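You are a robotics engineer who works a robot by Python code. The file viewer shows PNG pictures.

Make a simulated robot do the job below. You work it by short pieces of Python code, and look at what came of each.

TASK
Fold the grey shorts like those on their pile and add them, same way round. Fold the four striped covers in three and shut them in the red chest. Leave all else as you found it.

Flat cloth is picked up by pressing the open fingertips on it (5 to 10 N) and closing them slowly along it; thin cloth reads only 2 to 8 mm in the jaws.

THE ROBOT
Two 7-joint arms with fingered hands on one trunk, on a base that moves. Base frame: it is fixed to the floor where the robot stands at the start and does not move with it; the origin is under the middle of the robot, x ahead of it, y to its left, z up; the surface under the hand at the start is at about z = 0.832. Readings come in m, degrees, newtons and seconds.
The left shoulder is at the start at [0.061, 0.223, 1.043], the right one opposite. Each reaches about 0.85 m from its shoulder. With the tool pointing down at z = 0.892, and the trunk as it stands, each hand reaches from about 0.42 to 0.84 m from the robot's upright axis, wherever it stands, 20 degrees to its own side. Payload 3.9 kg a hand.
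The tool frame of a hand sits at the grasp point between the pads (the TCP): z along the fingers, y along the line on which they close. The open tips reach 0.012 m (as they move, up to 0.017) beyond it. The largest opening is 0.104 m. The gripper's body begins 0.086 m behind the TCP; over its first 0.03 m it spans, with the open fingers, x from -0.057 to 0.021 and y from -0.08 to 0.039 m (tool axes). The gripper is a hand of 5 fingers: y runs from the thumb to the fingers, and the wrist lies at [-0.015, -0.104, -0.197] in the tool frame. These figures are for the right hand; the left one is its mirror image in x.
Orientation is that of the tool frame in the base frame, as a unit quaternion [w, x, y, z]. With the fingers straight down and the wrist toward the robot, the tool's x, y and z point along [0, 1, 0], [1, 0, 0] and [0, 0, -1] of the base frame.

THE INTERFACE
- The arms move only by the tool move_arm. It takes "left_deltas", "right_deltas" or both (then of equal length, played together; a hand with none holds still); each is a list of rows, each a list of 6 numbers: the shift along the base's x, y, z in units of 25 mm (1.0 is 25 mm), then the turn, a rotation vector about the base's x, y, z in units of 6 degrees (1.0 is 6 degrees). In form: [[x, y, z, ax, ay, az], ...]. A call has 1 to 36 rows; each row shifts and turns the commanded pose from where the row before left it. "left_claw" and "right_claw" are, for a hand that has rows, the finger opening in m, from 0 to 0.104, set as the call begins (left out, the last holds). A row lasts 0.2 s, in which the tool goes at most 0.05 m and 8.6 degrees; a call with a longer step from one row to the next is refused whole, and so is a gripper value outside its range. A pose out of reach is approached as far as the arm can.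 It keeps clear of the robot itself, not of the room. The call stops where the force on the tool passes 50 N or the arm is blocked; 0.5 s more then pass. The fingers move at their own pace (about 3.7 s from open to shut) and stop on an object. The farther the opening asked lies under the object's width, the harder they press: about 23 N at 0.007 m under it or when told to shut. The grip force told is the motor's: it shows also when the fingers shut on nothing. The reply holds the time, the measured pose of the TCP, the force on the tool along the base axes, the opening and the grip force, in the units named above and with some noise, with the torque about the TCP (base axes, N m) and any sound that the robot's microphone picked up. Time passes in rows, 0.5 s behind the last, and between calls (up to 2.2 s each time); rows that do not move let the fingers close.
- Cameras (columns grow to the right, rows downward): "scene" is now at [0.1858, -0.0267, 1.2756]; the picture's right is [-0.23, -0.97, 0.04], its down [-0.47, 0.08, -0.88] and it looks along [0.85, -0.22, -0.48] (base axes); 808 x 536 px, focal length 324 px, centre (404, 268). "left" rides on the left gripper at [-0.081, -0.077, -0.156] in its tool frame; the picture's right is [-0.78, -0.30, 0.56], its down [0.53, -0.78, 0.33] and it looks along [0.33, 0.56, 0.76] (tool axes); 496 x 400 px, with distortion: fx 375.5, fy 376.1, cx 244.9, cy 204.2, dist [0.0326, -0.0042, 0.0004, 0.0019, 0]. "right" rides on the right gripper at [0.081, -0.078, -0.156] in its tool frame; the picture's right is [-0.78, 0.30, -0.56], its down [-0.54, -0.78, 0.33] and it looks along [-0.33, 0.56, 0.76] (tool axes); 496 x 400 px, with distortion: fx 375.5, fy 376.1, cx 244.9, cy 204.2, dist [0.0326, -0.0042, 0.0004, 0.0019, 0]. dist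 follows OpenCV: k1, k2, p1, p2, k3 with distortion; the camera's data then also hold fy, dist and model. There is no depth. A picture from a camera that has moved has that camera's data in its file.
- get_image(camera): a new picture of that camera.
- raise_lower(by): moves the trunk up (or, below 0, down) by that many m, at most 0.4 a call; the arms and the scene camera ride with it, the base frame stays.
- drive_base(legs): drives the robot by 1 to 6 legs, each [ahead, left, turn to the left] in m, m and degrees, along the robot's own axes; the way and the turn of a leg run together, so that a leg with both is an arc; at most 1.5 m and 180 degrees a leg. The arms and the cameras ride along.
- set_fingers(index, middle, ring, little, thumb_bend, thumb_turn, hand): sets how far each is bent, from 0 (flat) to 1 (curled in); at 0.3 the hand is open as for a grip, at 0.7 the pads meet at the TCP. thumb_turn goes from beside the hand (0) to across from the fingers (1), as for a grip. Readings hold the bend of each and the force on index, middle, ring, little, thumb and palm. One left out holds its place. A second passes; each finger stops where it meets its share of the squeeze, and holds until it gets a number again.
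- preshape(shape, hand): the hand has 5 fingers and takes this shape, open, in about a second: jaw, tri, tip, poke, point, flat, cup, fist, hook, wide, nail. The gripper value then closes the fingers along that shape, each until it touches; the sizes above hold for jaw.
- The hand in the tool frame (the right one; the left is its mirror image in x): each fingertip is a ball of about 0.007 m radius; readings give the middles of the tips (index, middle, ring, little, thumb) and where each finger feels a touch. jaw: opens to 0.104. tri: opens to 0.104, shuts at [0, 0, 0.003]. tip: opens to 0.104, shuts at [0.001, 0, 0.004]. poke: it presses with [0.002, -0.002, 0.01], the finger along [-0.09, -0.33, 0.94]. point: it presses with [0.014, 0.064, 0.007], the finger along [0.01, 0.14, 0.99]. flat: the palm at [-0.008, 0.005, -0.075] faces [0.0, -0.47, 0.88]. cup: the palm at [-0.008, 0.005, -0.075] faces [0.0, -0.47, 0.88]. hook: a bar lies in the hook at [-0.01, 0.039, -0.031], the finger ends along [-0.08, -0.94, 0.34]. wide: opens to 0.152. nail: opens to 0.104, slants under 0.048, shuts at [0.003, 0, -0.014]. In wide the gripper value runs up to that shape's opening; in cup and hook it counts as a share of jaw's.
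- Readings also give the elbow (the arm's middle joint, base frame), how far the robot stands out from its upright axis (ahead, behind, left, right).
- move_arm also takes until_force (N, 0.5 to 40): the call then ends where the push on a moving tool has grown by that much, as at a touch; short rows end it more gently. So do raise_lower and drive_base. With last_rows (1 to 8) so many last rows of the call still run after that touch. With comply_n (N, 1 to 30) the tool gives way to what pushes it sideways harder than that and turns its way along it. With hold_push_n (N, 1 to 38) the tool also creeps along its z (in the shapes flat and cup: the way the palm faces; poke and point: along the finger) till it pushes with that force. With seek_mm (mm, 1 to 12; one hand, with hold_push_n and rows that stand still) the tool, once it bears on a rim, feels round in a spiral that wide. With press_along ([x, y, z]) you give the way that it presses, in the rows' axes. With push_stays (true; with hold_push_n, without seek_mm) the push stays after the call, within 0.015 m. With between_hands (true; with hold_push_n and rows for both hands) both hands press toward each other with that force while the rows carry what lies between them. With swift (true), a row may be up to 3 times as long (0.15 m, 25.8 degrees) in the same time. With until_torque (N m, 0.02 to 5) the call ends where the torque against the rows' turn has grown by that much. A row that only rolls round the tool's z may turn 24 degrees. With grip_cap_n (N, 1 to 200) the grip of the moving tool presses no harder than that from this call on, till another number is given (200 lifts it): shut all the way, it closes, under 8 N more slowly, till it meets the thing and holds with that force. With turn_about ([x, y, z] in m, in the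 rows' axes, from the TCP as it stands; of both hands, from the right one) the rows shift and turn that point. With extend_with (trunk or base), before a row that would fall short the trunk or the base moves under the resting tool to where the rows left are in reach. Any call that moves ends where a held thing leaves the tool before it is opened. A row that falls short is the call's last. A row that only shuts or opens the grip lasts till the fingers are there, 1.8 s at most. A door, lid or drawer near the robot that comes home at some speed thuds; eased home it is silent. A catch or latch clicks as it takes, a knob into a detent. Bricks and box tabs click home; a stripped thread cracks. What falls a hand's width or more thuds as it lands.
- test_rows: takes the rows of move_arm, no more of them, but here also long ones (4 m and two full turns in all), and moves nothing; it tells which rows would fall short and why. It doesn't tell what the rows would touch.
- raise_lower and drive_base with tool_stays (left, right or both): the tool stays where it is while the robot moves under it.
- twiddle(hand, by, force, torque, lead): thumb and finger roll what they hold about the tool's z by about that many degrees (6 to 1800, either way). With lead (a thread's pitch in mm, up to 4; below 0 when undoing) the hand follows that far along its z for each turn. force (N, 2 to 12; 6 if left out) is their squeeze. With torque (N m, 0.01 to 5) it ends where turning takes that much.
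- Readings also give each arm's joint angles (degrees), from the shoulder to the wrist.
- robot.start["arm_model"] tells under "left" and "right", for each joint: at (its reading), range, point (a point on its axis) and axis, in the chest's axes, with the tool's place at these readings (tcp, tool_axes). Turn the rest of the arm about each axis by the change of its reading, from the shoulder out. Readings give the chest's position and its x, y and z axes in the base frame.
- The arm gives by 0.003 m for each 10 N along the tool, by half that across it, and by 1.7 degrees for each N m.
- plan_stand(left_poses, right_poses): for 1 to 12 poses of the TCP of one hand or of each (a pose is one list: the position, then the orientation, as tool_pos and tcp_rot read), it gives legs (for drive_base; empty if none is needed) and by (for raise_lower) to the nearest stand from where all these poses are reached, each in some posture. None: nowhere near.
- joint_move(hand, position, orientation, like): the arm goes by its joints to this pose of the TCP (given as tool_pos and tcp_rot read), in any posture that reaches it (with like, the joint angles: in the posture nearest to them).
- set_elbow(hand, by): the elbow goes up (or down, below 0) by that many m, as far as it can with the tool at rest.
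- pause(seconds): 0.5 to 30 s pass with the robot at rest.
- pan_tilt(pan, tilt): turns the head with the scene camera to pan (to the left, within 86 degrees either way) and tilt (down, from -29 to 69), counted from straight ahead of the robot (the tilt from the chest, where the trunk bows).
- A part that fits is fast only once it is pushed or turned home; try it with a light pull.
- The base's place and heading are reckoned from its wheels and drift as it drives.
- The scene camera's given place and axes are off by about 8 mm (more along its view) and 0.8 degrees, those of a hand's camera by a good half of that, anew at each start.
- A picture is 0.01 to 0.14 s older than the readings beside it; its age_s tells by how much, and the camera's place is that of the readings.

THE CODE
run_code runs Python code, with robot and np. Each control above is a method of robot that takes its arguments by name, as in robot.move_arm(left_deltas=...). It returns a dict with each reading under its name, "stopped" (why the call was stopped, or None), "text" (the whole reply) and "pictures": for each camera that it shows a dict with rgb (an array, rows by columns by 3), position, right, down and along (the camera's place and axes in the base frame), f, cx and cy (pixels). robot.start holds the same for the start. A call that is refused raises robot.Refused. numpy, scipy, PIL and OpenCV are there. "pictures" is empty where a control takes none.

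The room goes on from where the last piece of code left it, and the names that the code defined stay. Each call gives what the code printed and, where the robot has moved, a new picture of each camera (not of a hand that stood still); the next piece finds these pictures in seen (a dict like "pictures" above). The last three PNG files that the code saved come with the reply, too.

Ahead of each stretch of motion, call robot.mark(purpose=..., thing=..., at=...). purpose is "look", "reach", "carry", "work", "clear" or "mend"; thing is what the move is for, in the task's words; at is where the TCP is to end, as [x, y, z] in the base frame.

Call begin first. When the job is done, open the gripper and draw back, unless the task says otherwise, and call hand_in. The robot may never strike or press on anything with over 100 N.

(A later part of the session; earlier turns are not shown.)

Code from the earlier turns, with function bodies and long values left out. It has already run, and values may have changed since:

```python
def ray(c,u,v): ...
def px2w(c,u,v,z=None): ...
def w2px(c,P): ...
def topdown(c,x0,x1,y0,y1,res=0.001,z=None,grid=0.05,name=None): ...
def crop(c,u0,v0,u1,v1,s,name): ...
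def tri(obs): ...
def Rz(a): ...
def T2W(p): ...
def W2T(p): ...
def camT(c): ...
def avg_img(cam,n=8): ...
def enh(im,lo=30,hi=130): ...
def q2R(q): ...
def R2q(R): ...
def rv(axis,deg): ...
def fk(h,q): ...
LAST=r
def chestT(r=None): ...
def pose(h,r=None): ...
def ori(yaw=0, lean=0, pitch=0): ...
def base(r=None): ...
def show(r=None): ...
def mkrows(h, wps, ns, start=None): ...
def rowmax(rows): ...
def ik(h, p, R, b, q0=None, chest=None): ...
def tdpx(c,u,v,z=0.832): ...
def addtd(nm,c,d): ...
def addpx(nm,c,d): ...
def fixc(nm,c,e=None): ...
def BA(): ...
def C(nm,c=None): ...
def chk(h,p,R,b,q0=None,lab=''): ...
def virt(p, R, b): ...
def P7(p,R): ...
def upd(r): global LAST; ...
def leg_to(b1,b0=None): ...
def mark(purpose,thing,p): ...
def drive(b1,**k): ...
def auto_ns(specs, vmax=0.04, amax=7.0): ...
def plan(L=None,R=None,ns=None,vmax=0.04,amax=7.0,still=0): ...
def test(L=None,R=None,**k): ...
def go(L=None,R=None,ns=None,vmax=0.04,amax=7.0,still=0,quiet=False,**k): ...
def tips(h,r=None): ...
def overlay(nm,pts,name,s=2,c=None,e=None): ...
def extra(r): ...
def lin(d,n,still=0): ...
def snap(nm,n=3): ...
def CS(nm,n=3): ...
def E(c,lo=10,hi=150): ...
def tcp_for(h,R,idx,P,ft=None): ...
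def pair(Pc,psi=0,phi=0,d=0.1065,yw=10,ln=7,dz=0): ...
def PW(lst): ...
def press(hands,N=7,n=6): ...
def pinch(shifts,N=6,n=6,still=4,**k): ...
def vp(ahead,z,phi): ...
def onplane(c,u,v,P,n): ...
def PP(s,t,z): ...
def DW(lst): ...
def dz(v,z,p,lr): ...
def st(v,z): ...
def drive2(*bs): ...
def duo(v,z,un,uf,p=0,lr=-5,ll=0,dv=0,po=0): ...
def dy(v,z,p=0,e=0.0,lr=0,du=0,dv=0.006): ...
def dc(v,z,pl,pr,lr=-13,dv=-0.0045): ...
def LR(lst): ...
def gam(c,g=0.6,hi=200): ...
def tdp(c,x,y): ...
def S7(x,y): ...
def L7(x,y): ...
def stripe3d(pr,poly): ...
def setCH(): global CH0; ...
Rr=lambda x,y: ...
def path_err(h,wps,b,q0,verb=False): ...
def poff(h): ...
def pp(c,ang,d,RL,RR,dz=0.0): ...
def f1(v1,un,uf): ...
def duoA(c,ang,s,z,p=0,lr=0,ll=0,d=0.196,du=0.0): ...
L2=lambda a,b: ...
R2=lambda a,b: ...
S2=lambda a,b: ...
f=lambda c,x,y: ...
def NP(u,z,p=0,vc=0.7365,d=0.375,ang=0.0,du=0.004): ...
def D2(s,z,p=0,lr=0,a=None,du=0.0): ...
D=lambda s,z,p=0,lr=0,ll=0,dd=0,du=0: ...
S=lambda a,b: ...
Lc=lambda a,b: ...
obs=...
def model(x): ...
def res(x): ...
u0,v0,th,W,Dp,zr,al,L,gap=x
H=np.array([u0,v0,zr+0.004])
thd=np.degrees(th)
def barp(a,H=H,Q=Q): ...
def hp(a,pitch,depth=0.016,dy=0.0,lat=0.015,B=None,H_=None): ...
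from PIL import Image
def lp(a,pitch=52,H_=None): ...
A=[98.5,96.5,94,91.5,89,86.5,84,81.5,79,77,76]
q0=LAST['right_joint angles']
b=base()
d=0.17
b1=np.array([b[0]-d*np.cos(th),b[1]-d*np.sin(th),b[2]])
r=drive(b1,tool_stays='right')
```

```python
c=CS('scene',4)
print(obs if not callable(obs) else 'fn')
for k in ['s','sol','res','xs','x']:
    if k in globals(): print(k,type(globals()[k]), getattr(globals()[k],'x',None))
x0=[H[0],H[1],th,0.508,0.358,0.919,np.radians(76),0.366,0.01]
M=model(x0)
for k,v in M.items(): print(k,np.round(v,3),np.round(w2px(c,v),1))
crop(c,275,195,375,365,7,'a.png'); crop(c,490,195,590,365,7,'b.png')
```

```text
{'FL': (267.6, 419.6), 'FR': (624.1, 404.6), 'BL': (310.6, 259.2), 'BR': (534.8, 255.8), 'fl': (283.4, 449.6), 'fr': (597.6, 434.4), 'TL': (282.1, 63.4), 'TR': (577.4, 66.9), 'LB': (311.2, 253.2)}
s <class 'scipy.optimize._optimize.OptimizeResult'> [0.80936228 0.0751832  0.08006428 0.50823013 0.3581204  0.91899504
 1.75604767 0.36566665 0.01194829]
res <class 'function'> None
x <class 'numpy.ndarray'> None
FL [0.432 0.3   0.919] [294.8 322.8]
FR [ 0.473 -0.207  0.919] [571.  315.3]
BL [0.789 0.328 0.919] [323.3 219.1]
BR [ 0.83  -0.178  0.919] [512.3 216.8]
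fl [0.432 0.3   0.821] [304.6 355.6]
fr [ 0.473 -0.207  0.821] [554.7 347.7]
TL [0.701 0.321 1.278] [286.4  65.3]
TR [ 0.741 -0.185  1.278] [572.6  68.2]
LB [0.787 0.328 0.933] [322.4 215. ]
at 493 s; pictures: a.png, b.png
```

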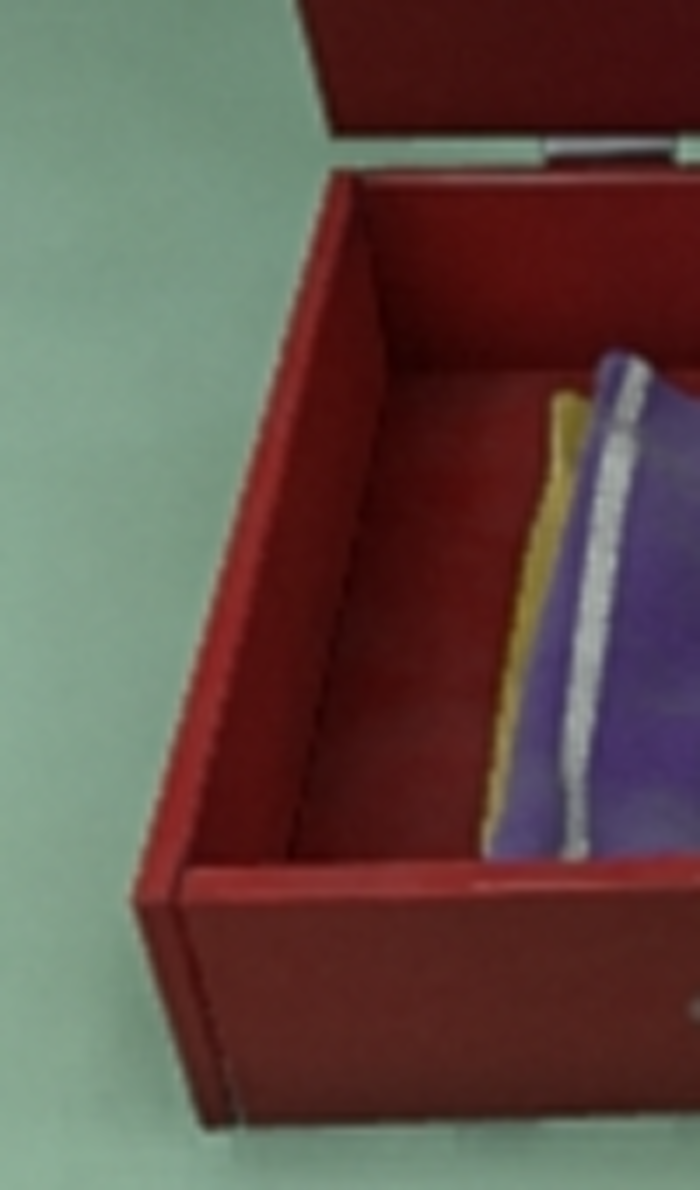

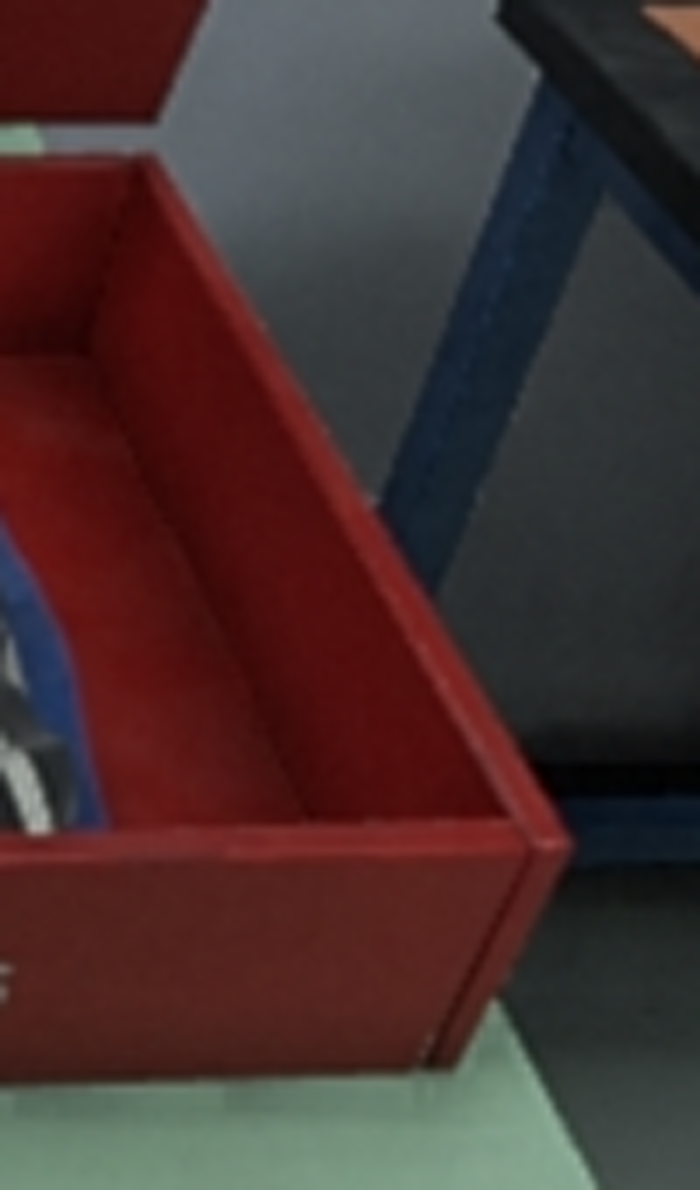

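```python
H2=H+np.array([-0.002,0.001,0])
A=[74.5,72,68.5,64.5,60.5,56.5,52.5,48.5,44.5,40.5,36.5,32.5,29,26.5,25]
w=[lp(a,52,H2) for a in A]
t=test(R=w+[lp(a,52,H2) for a in (20,15,10,5,0)],ns=[1]*(len(A)+5))
if 'every row is in reach' in t['text']:
    mark('work','lid of the red chest',w[-1][0])
    r=go(R=w,ns=[1]*len(A),still=2)
    print(r['right_mean force'],r['right_wrist_torque'])
```

```text
TEST every row is in reach
right fingertips at the last pose, as now bent (base frame): [[0.413, -0.097, 0.919], [0.403, -0.113, 0.917], [0.398, -0.128, 0.92], [0.388, -0.14, 0.932], [0.403, -0.101, 0.912]]
t 496.1 stopped None base [-0.064  0.088  6.   ]
  left [0.2684 0.4369 1.0187] y [ 0.91 -0.42 -0.  ] z [-0. -0. -1.] F [-0.1  0.1 -0.1] w 0.0452 gf 0.1 ff [0.1, 0.1, 0.1, 0.1, 0.1, 0.0] elb [-0.08  0.64  1.16] q [82.6, 90.2, -65.1, 129.1, 93.4, -64.4, 9.6]
  right [0.4568 0.0615 1.0879] y [0.61 0.05 0.79] z [ 0.79  0.06 -0.61] F [10.6  5.2 -7.1] w 0.0 gf 22.9 ff [11.3, 1.4, 3.2, 4.0, 28.9, 0.0] elb [ 0.27 -0.27  1.1 ] q [81.8, 35.2, -83.7, 131.1, -7.2, -96.3, 84.1]
  >> ['left_mean force: [-0.08, -0.02, -0.06]', 'right_mean force: [11.32, 0.71, -7.15]', 'right_touch: [[0.0086, 0.0007, -0.0116], [-0.0081, -0.0032, -0.0028], [-0.0281, -0.0017, -0.0065], [-0.0415, 0.0013, -0.0127], [0.0019, -0.0084, -0.0083]]', "right joints allow a turn about the tool's z of: [70.0, -310.0]"]
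[11.32, 0.71, -7.15] [-0.15, -0.06, 0.05]
at 496 s; pictures: scene, right
```

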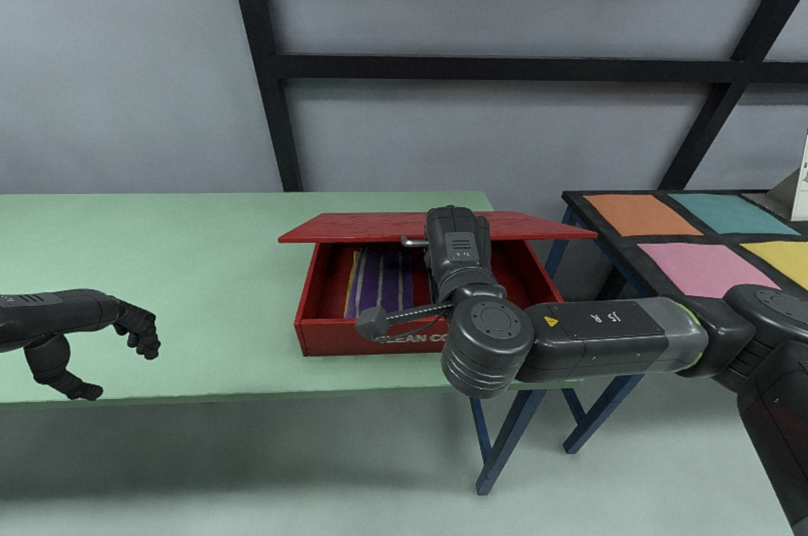

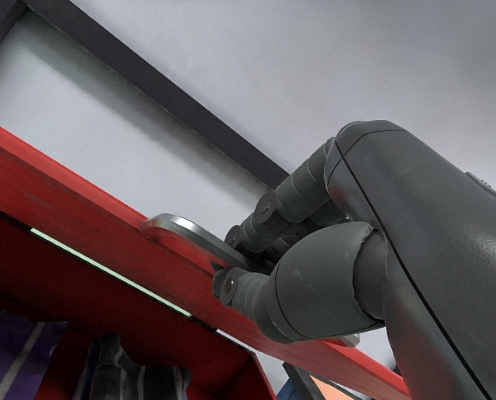

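```python
H3=H2+np.array([0.004,0.0015,-0.0005])
A=[23.5,21,18,15,12,9.5,7,5,3.5,2.5,2]
w=[lp(a,52,H2+(H3-H2)*min(1,(i+1)/3)) for i,a in enumerate(A)]
mark('work','lid of the red chest',lp(0,52,H3)[0])
r=go(R=w,ns=[1]*len(A))
F=W2T(r['right_force']); print(F)
if np.linalg.norm(F)<15:
    A=[1.4,0.8,0.3,-0.1,-0.5,-0.9,-1.3]
    r=go(R=[lp(a,52,H3) for a in A],ns=[1]*len(A),until_force=4)
```

```text
t 498.7 stopped None base [-0.064  0.088  6.   ]
  left [0.2679 0.4369 1.0187] y [ 0.91 -0.42 -0.  ] z [-0. -0. -1.] F [-0.   0.1  0. ] w 0.0452 gf 0.1 ff [0.1, 0.0, 0.1, 0.0, 0.1, 0.1] elb [-0.08  0.64  1.16] q [82.5, 90.1, -65.1, 129.0, 93.3, -64.5, 9.6]
  right [0.4193 0.0588 0.935 ] y [0.61 0.05 0.79] z [ 0.79  0.06 -0.61] F [ 9.8  4.6 -2.6] w 0.0 gf 23.2 ff [17.6, 0.1, 4.4, 6.6, 28.9, 0.0] elb [ 0.25 -0.27  1.02] q [66.0, 34.3, -100.9, 126.5, -32.2, -97.7, 96.8]
  >> ['right_touch: [[0.0073, 0.0011, -0.0111], -, [-0.0287, -0.0007, -0.0066], [-0.0422, 0.001, -0.0113], [0.0013, -0.0082, -0.0083]]', "right joints allow a turn about the tool's z of: [90.0, -120.0]"]
[ 9.78882167  4.60206152 -2.6       ]
t 500.2 stopped stopped in row 5 (right hand): the force on the tool changed by as much as was asked; the commanded pose now lies on the row's line, as far along as the tool got base [-0.064  0.088  6.   ]
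  left [0.2678 0.4368 1.0188] y [ 0.91 -0.42 -0.  ] z [-0. -0. -1.] F [-0.1 -0.1 -0.2] w 0.0452 gf 0.1 ff [0.0, 0.0, 0.0, 0.1, 0.0, 0.0] elb [-0.08  0.64  1.16] q [82.5, 90.0, -65.2, 128.9, 93.3, -64.5, 9.5]
  right [0.4193 0.059  0.9236] y [0.61 0.05 0.79] z [ 0.79  0.06 -0.61] F [ 4.7  3.5 -5.1] w 0.0 gf 23.2 ff [17.0, 0.0, 3.7, 5.4, 30.5, 0.0] elb [ 0.24 -0.27  1.01] q [64.5, 33.9, -101.4, 124.8, -34.2, -97.1, 97.6]
  >> ['right_touch: [[0.006, 0.0004, -0.0115], -, [-0.0273, -0.0003, -0.0071], [-0.0421, 0.0015, -0.0119], [-0.0003, -0.0082, -0.0079]]', "right joints allow a turn about the tool's z of: [90.0, -120.0]", "stopped in row 5 (right hand): the force on the tool changed by as much as was asked; the commanded pose now lies on the row's line, as far along as the tool got"]
at 500 s; pictures: scene, right
```

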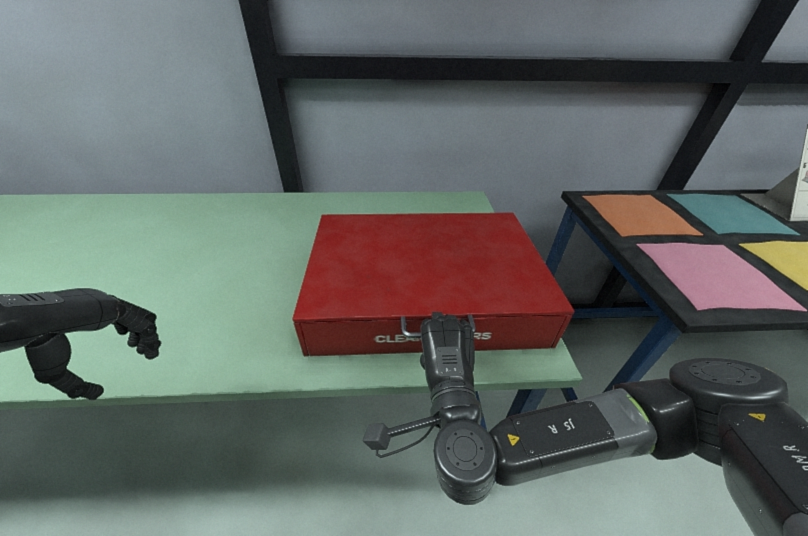

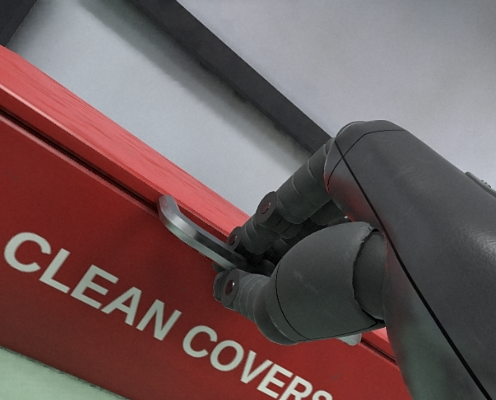

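```python
print(LAST['text'])
c=CS('right',3); crop(c,0,60,260,330,4,'a.png')
c=CS('scene',4); crop(c,280,290,590,365,4,'b.png')
```

```text
clock: 500.2
left_tool_pos: [0.4119, 0.3047, 1.0188]
left_tcp_rot: [0.0, 0.93, 0.366, -0.003]
left_force: [-0.1, -0.1, -0.2]
left_wrist_torque: [0.0, -0.01, 0.01]
left_gripper_width: 0.0452
left_gripper_force: 0.1
left_shape: jaw
left_bend: [0.52, 0.52, 0.53, 0.52, 0.52, 1.0]
left_finger forces: [0.0, 0.0, 0.0, 0.1, 0.0, 0.0]
left_fingertips: [[-0.0051, 0.0293, 0.0039], [0.0107, 0.0299, 0.004], [0.0271, 0.03, -0.0002], [0.043, 0.0319, -0.0119], [0.0003, -0.0311, 0.003]]
left_joint angles: [82.5, 90.0, -65.2, 128.9, 93.3, -64.5, 9.5]
left_elbow: [0.1671, 0.6241, 1.157]
right_tool_pos: [0.4109, -0.1024, 0.9236]
right_tcp_rot: [0.357, 0.723, 0.531, 0.261]
right_force: [5.7, 1.5, -5.1]
right_wrist_torque: [-0.21, -0.07, 0.0]
right_gripper_width: 0.0
right_gripper_force: 23.2
right_shape: jaw
right_bend: [0.7, 0.73, 0.72, 0.71, 0.7, 1.0]
right_finger forces: [17.0, 0.0, 3.7, 5.4, 30.5, 0.0]
right_fingertips: [[0.0064, 0.0006, 0.004], [-0.01, -0.0024, 0.0011], [-0.027, -0.0017, -0.0005], [-0.0421, 0.0043, -0.013], [-0.0008, -0.0092, 0.0022]]
right_touch: [[0.006, 0.0004, -0.0115], -, [-0.0273, -0.0003, -0.0071], [-0.0421, 0.0015, -0.0119], [-0.0003, -0.0082, -0.0079]]
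right_joint angles: [64.5, 33.9, -101.4, 124.8, -34.2, -97.1, 97.6]
right_elbow: [0.125, -0.342, 1.013]
right joints allow a turn about the tool's z of: [90.0, -120.0]
trunk travel left (down, up): [-0.269, 0.122]
robot x, y, heading: [-0.0263, 0.1058, -16.0]
stands out: [0.49, 0.38, 0.62, 0.46]
chest position: [-0.0396, 0.1126, 1.1539]
chest axes: [[0.9595, -0.2757, -0.0573], [0.2761, 0.9611, -0.0016], [0.0555, -0.0143, 0.9984]]
head pan, tilt: [-3.9, 35.9]
stopped in row 5 (right hand): the force on the tool changed by as much as was asked; the commanded pose now lies on the row's line, as far along as the tool got
at 500 s; pictures: a.png, b.png
```

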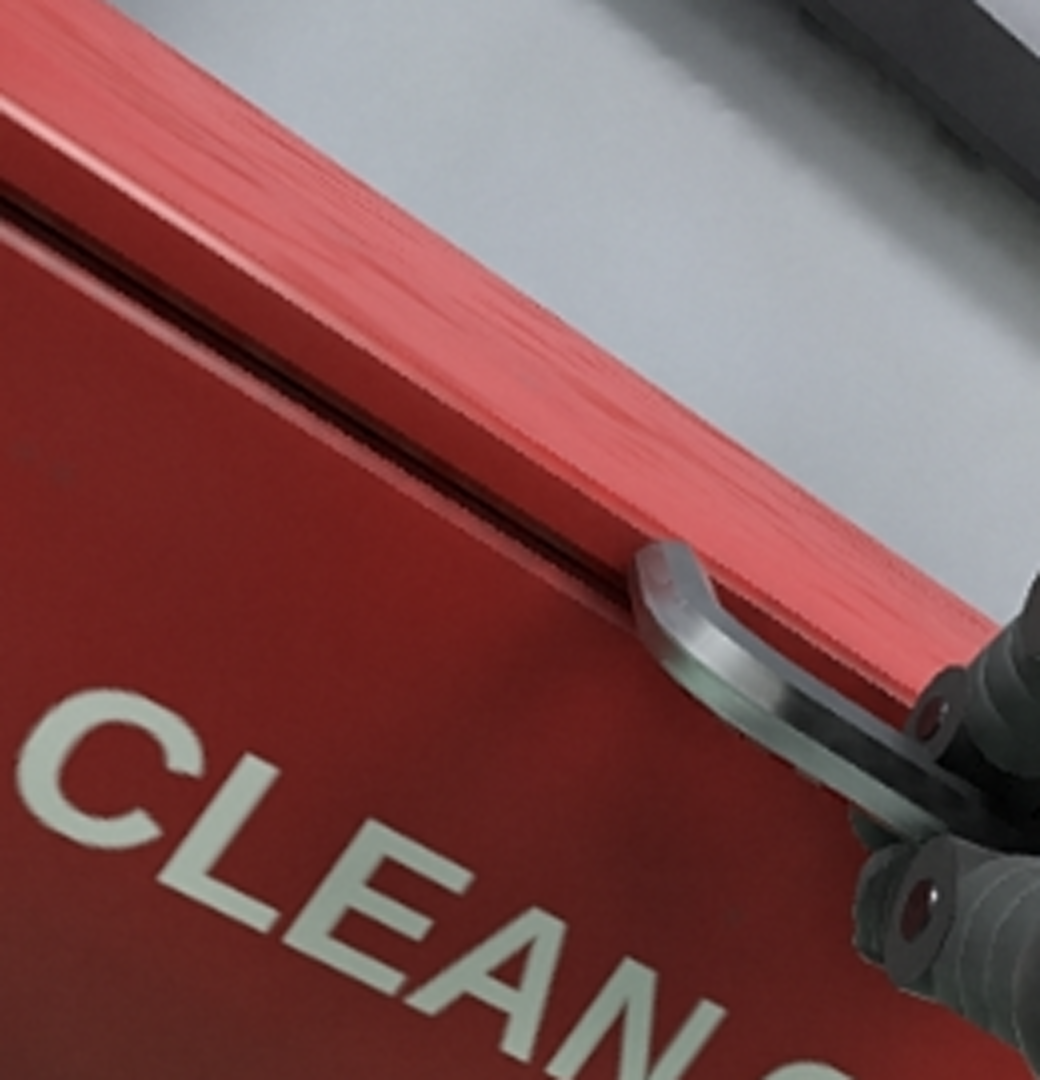

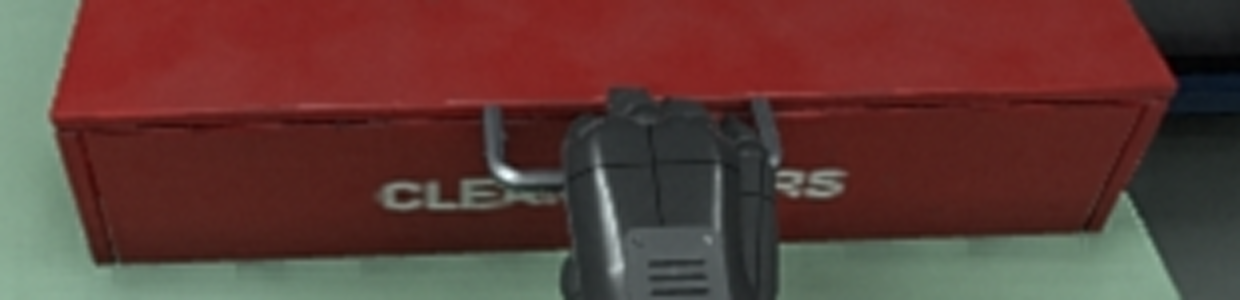

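```python
p,R=pose('right')
mark('work','lid of the red chest',p+[0.001,0,-0.004])
d=T2W(np.array([0.001,0.0005,-0.004]))/0.025/3
r=upd(robot.move_arm(right_deltas=[[*map(float,d),0,0,0]]*3+[[0]*6]*2)); show(); extra(r)
```

```text
t 501.7 stopped None base [-0.064  0.088  6.   ]
  left [0.2673 0.4369 1.019 ] y [ 0.91 -0.42 -0.  ] z [-0. -0. -1.] F [ 0.   0.  -0.1] w 0.0452 gf 0.0 ff [0.0, 0.1, 0.0, 0.0, 0.1, 0.0] elb [-0.08  0.64  1.16] q [82.5, 90.0, -65.2, 128.8, 93.3, -64.4, 9.5]
  right [0.4199 0.0597 0.921 ] y [0.61 0.06 0.79] z [ 0.79  0.06 -0.61] F [ 2.2  1.5 -1.6] w 0.0 gf 23.0 ff [2.9, 0.0, 3.4, 8.4, 28.0, 0.0] elb [ 0.24 -0.27  1.01] q [64.3, 34.0, -101.5, 124.3, -34.4, -96.5, 97.7]
  >> ['left_mean force: [-0.1, -0.05, -0.11]', 'right_mean force: [3.14, 1.17, -2.14]', 'right_touch: [[0.0038, 0.0021, -0.012], -, [-0.0279, -0.0004, -0.0092], [-0.044, 0.0014, -0.012], [-0.0011, -0.0052, -0.005]]']
at 502 s; pictures: scene
```

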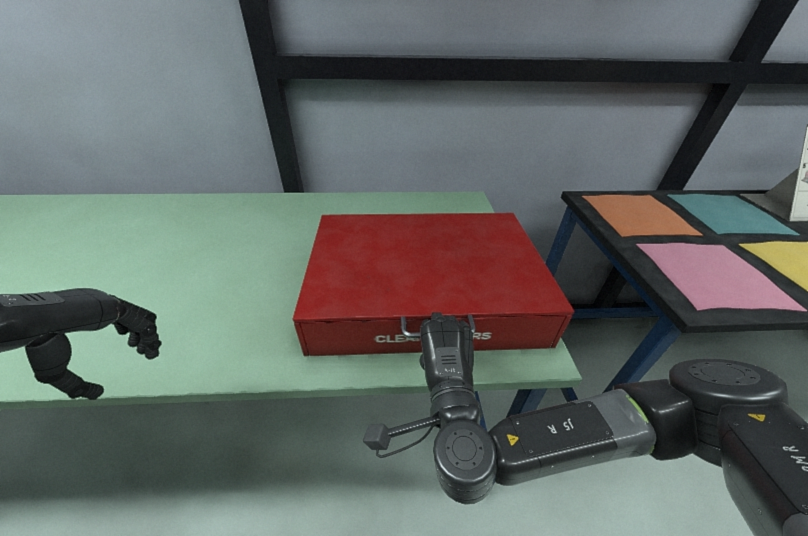

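```python
c=CS('right',3); crop(c,0,60,260,330,4,'a.png'); print(LAST['right_fingertips'])
```

```text
[[0.0026, 0.0024, 0.004], [-0.01, -0.0024, 0.0011], [-0.0278, -0.0022, -0.002], [-0.0442, 0.0063, -0.0119], [-0.0007, -0.0076, 0.0017]]
at 502 s; pictures: a.png
```

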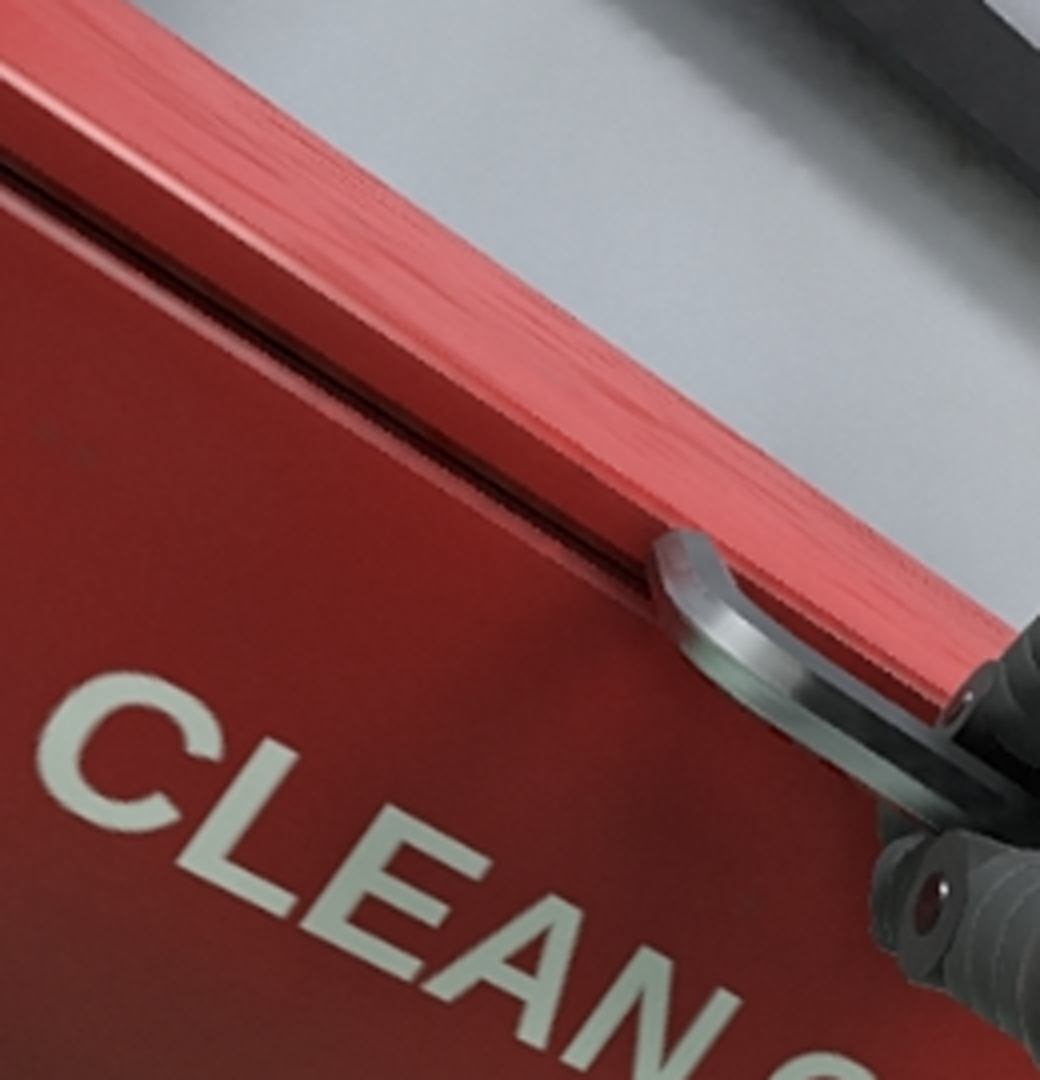

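```python
p,R=pose('right'); z=R[:,2]
pe=np.array([0.335,-0.04,1.03]); Re=ori(thd+8,0,45)
w=[(p,R),(p-0.003*z,R),(p-0.010*z,R),(p-0.025*z,R),(p-0.05*z,R),(pe,Re)]
ns=[4,1,1,1,1,5]
t=test(R=w,ns=ns)
if 'every row is in reach' in t['text']:
    mark('clear','lid of the red chest',pe)
    r=go(R=w,ns=ns,right_claw=0.04)
```

```text
TEST right hand would fall short: row 11, 12, 13 (row 11: joint 4 at its end (1 is at the shoulder); short by 0.029 m and 2.0 degrees; the last pose is in reach with the trunk moved by -0.25 m; with extend_with the robot looks for a place from which the rows are in reach)
right fingertips at the last pose, as now bent (base frame): [[0.3, -0.161, 1.027], [0.293, -0.173, 1.026], [0.288, -0.189, 1.028], [0.283, -0.206, 1.041], [0.291, -0.163, 1.022]]
at 502 s; pictures: scene
```

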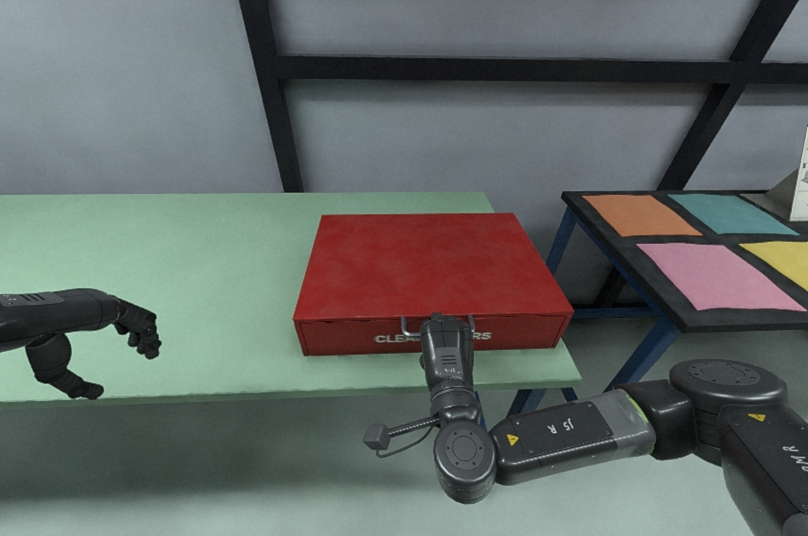

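```python
for pe,pit in [(np.array([0.365,0.055,1.03]),30),(np.array([0.375,0.055,1.04]),25),(np.array([0.385,0.055,1.05]),25)]:
    Re=ori(thd,0,pit)
    w=[(p,R),(p-0.003*z,R),(p-0.010*z,R),(p-0.025*z,R),(p-0.05*z,R),(pe,Re)]
    ns=[4,1,1,1,1,4]
    t=test(R=w,ns=ns)
    if 'every row is in reach' in t['text']:
        mark('clear','lid of the red chest',pe)
        r=go(R=w,ns=ns,right_claw=0.04)
        break
```

```text
TEST every row is in reach
right fingertips at the last pose, as now bent (base frame): [[0.363, -0.085, 1.026], [0.354, -0.095, 1.026], [0.347, -0.111, 1.029], [0.344, -0.128, 1.041], [0.353, -0.086, 1.023]]
t 506.8 stopped None base [-0.064  0.088  6.   ]
  left [0.2666 0.4363 1.0195] y [ 0.91 -0.42  0.  ] z [-0. -0. -1.] F [ 0.  -0.1 -0.1] w 0.0452 gf 0.0 ff [0.0, 0.0, 0.1, 0.0, 0.0, 0.0] elb [-0.08  0.64  1.16] q [82.5, 90.0, -65.2, 128.8, 93.3, -64.5, 9.5]
  right [0.3643 0.0538 1.0284] y [0.86 0.06 0.5 ] z [ 0.5   0.04 -0.87] F [-0.1 -0.2  0. ] w 0.0392 gf 0.0 ff [0.0, 0.0, 0.1, 0.0, 0.1, 0.0] elb [ 0.27 -0.25  1.05] q [72.3, 30.2, -71.8, 141.3, 11.7, -114.0, 79.7]
  >> ["right joints allow a turn about the tool's z of: [0.0, -280.0]"]
at 507 s; pictures: scene, right
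```

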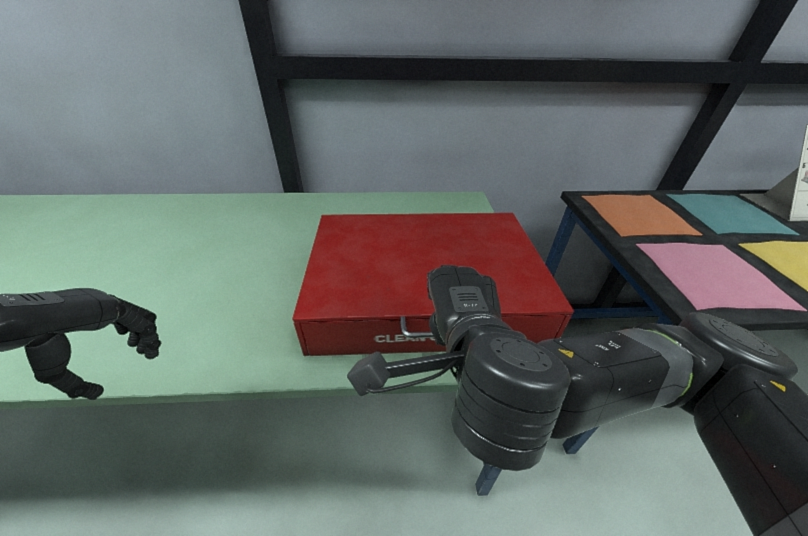

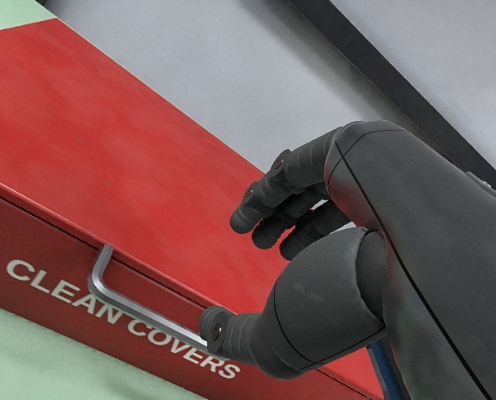

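```python
mark('look','pile of shorts',pose('right')[0])
r=upd(robot.pan_tilt(pan=45,tilt=25))
c=CS('scene',3); Image.fromarray(robot.get_image(camera='scene')['pictures']['scene']['rgb']).resize((1616,1072),Image.LANCZOS).save('fin.png')
```

```text
at 508 s; pictures: scene, fin.png
```

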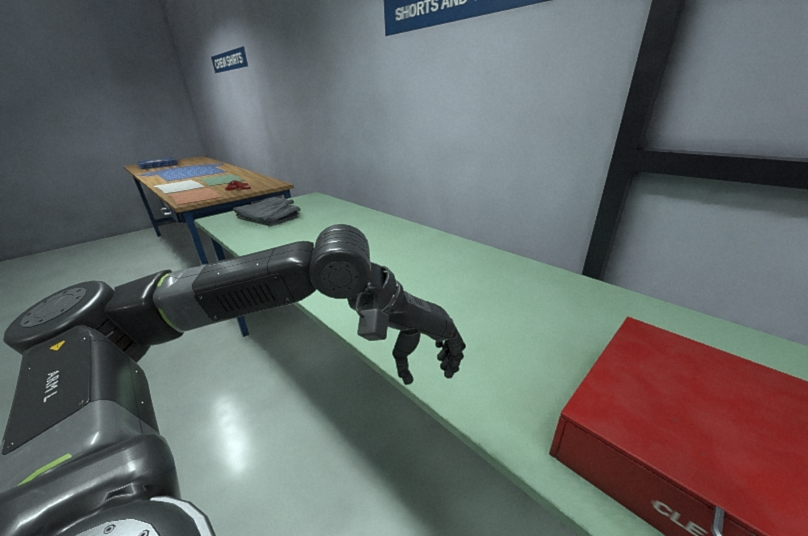

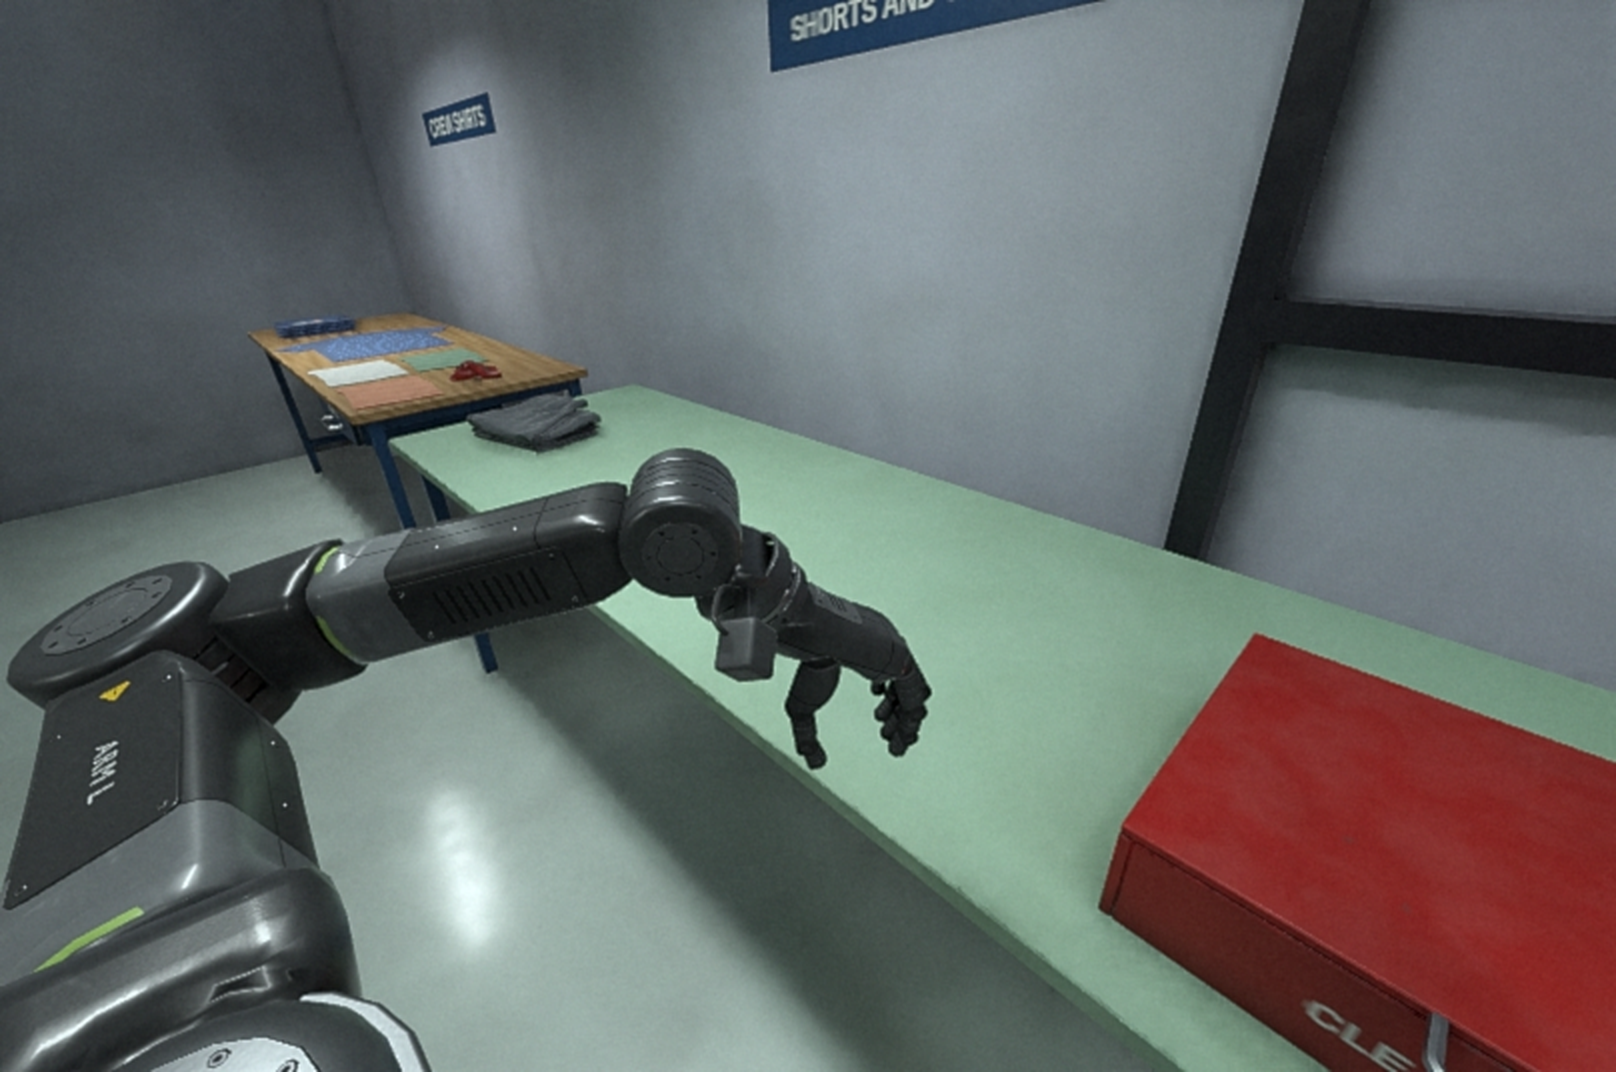

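```python
c=CS('scene',6); crop(c,222,186,312,236,12,'a.png')
```

```text
at 508 s; pictures: a.png
```

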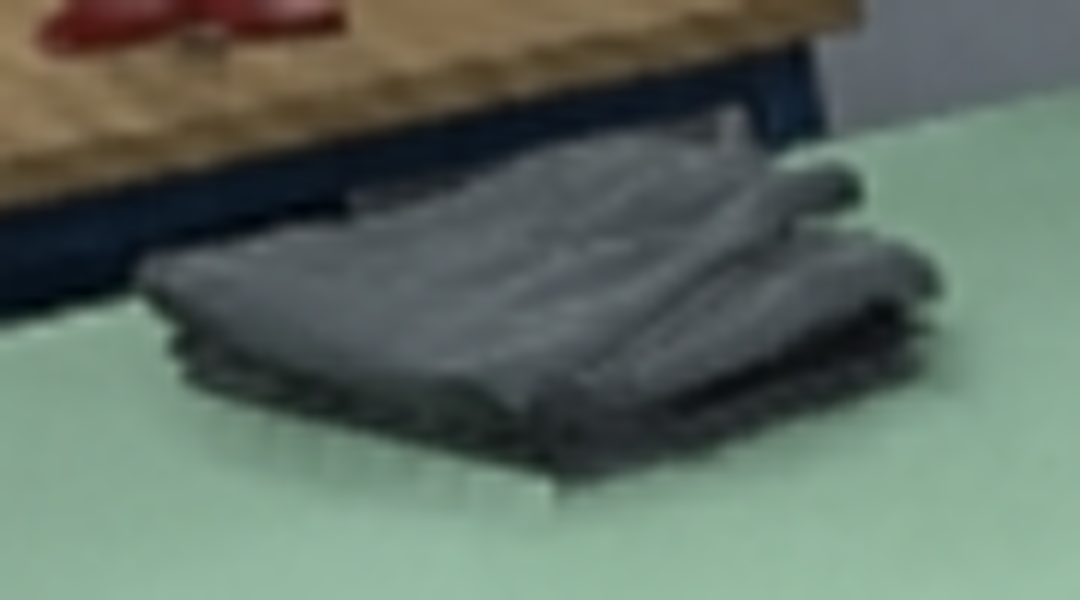

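Request:
hand_in()

```text
Handed in.
```

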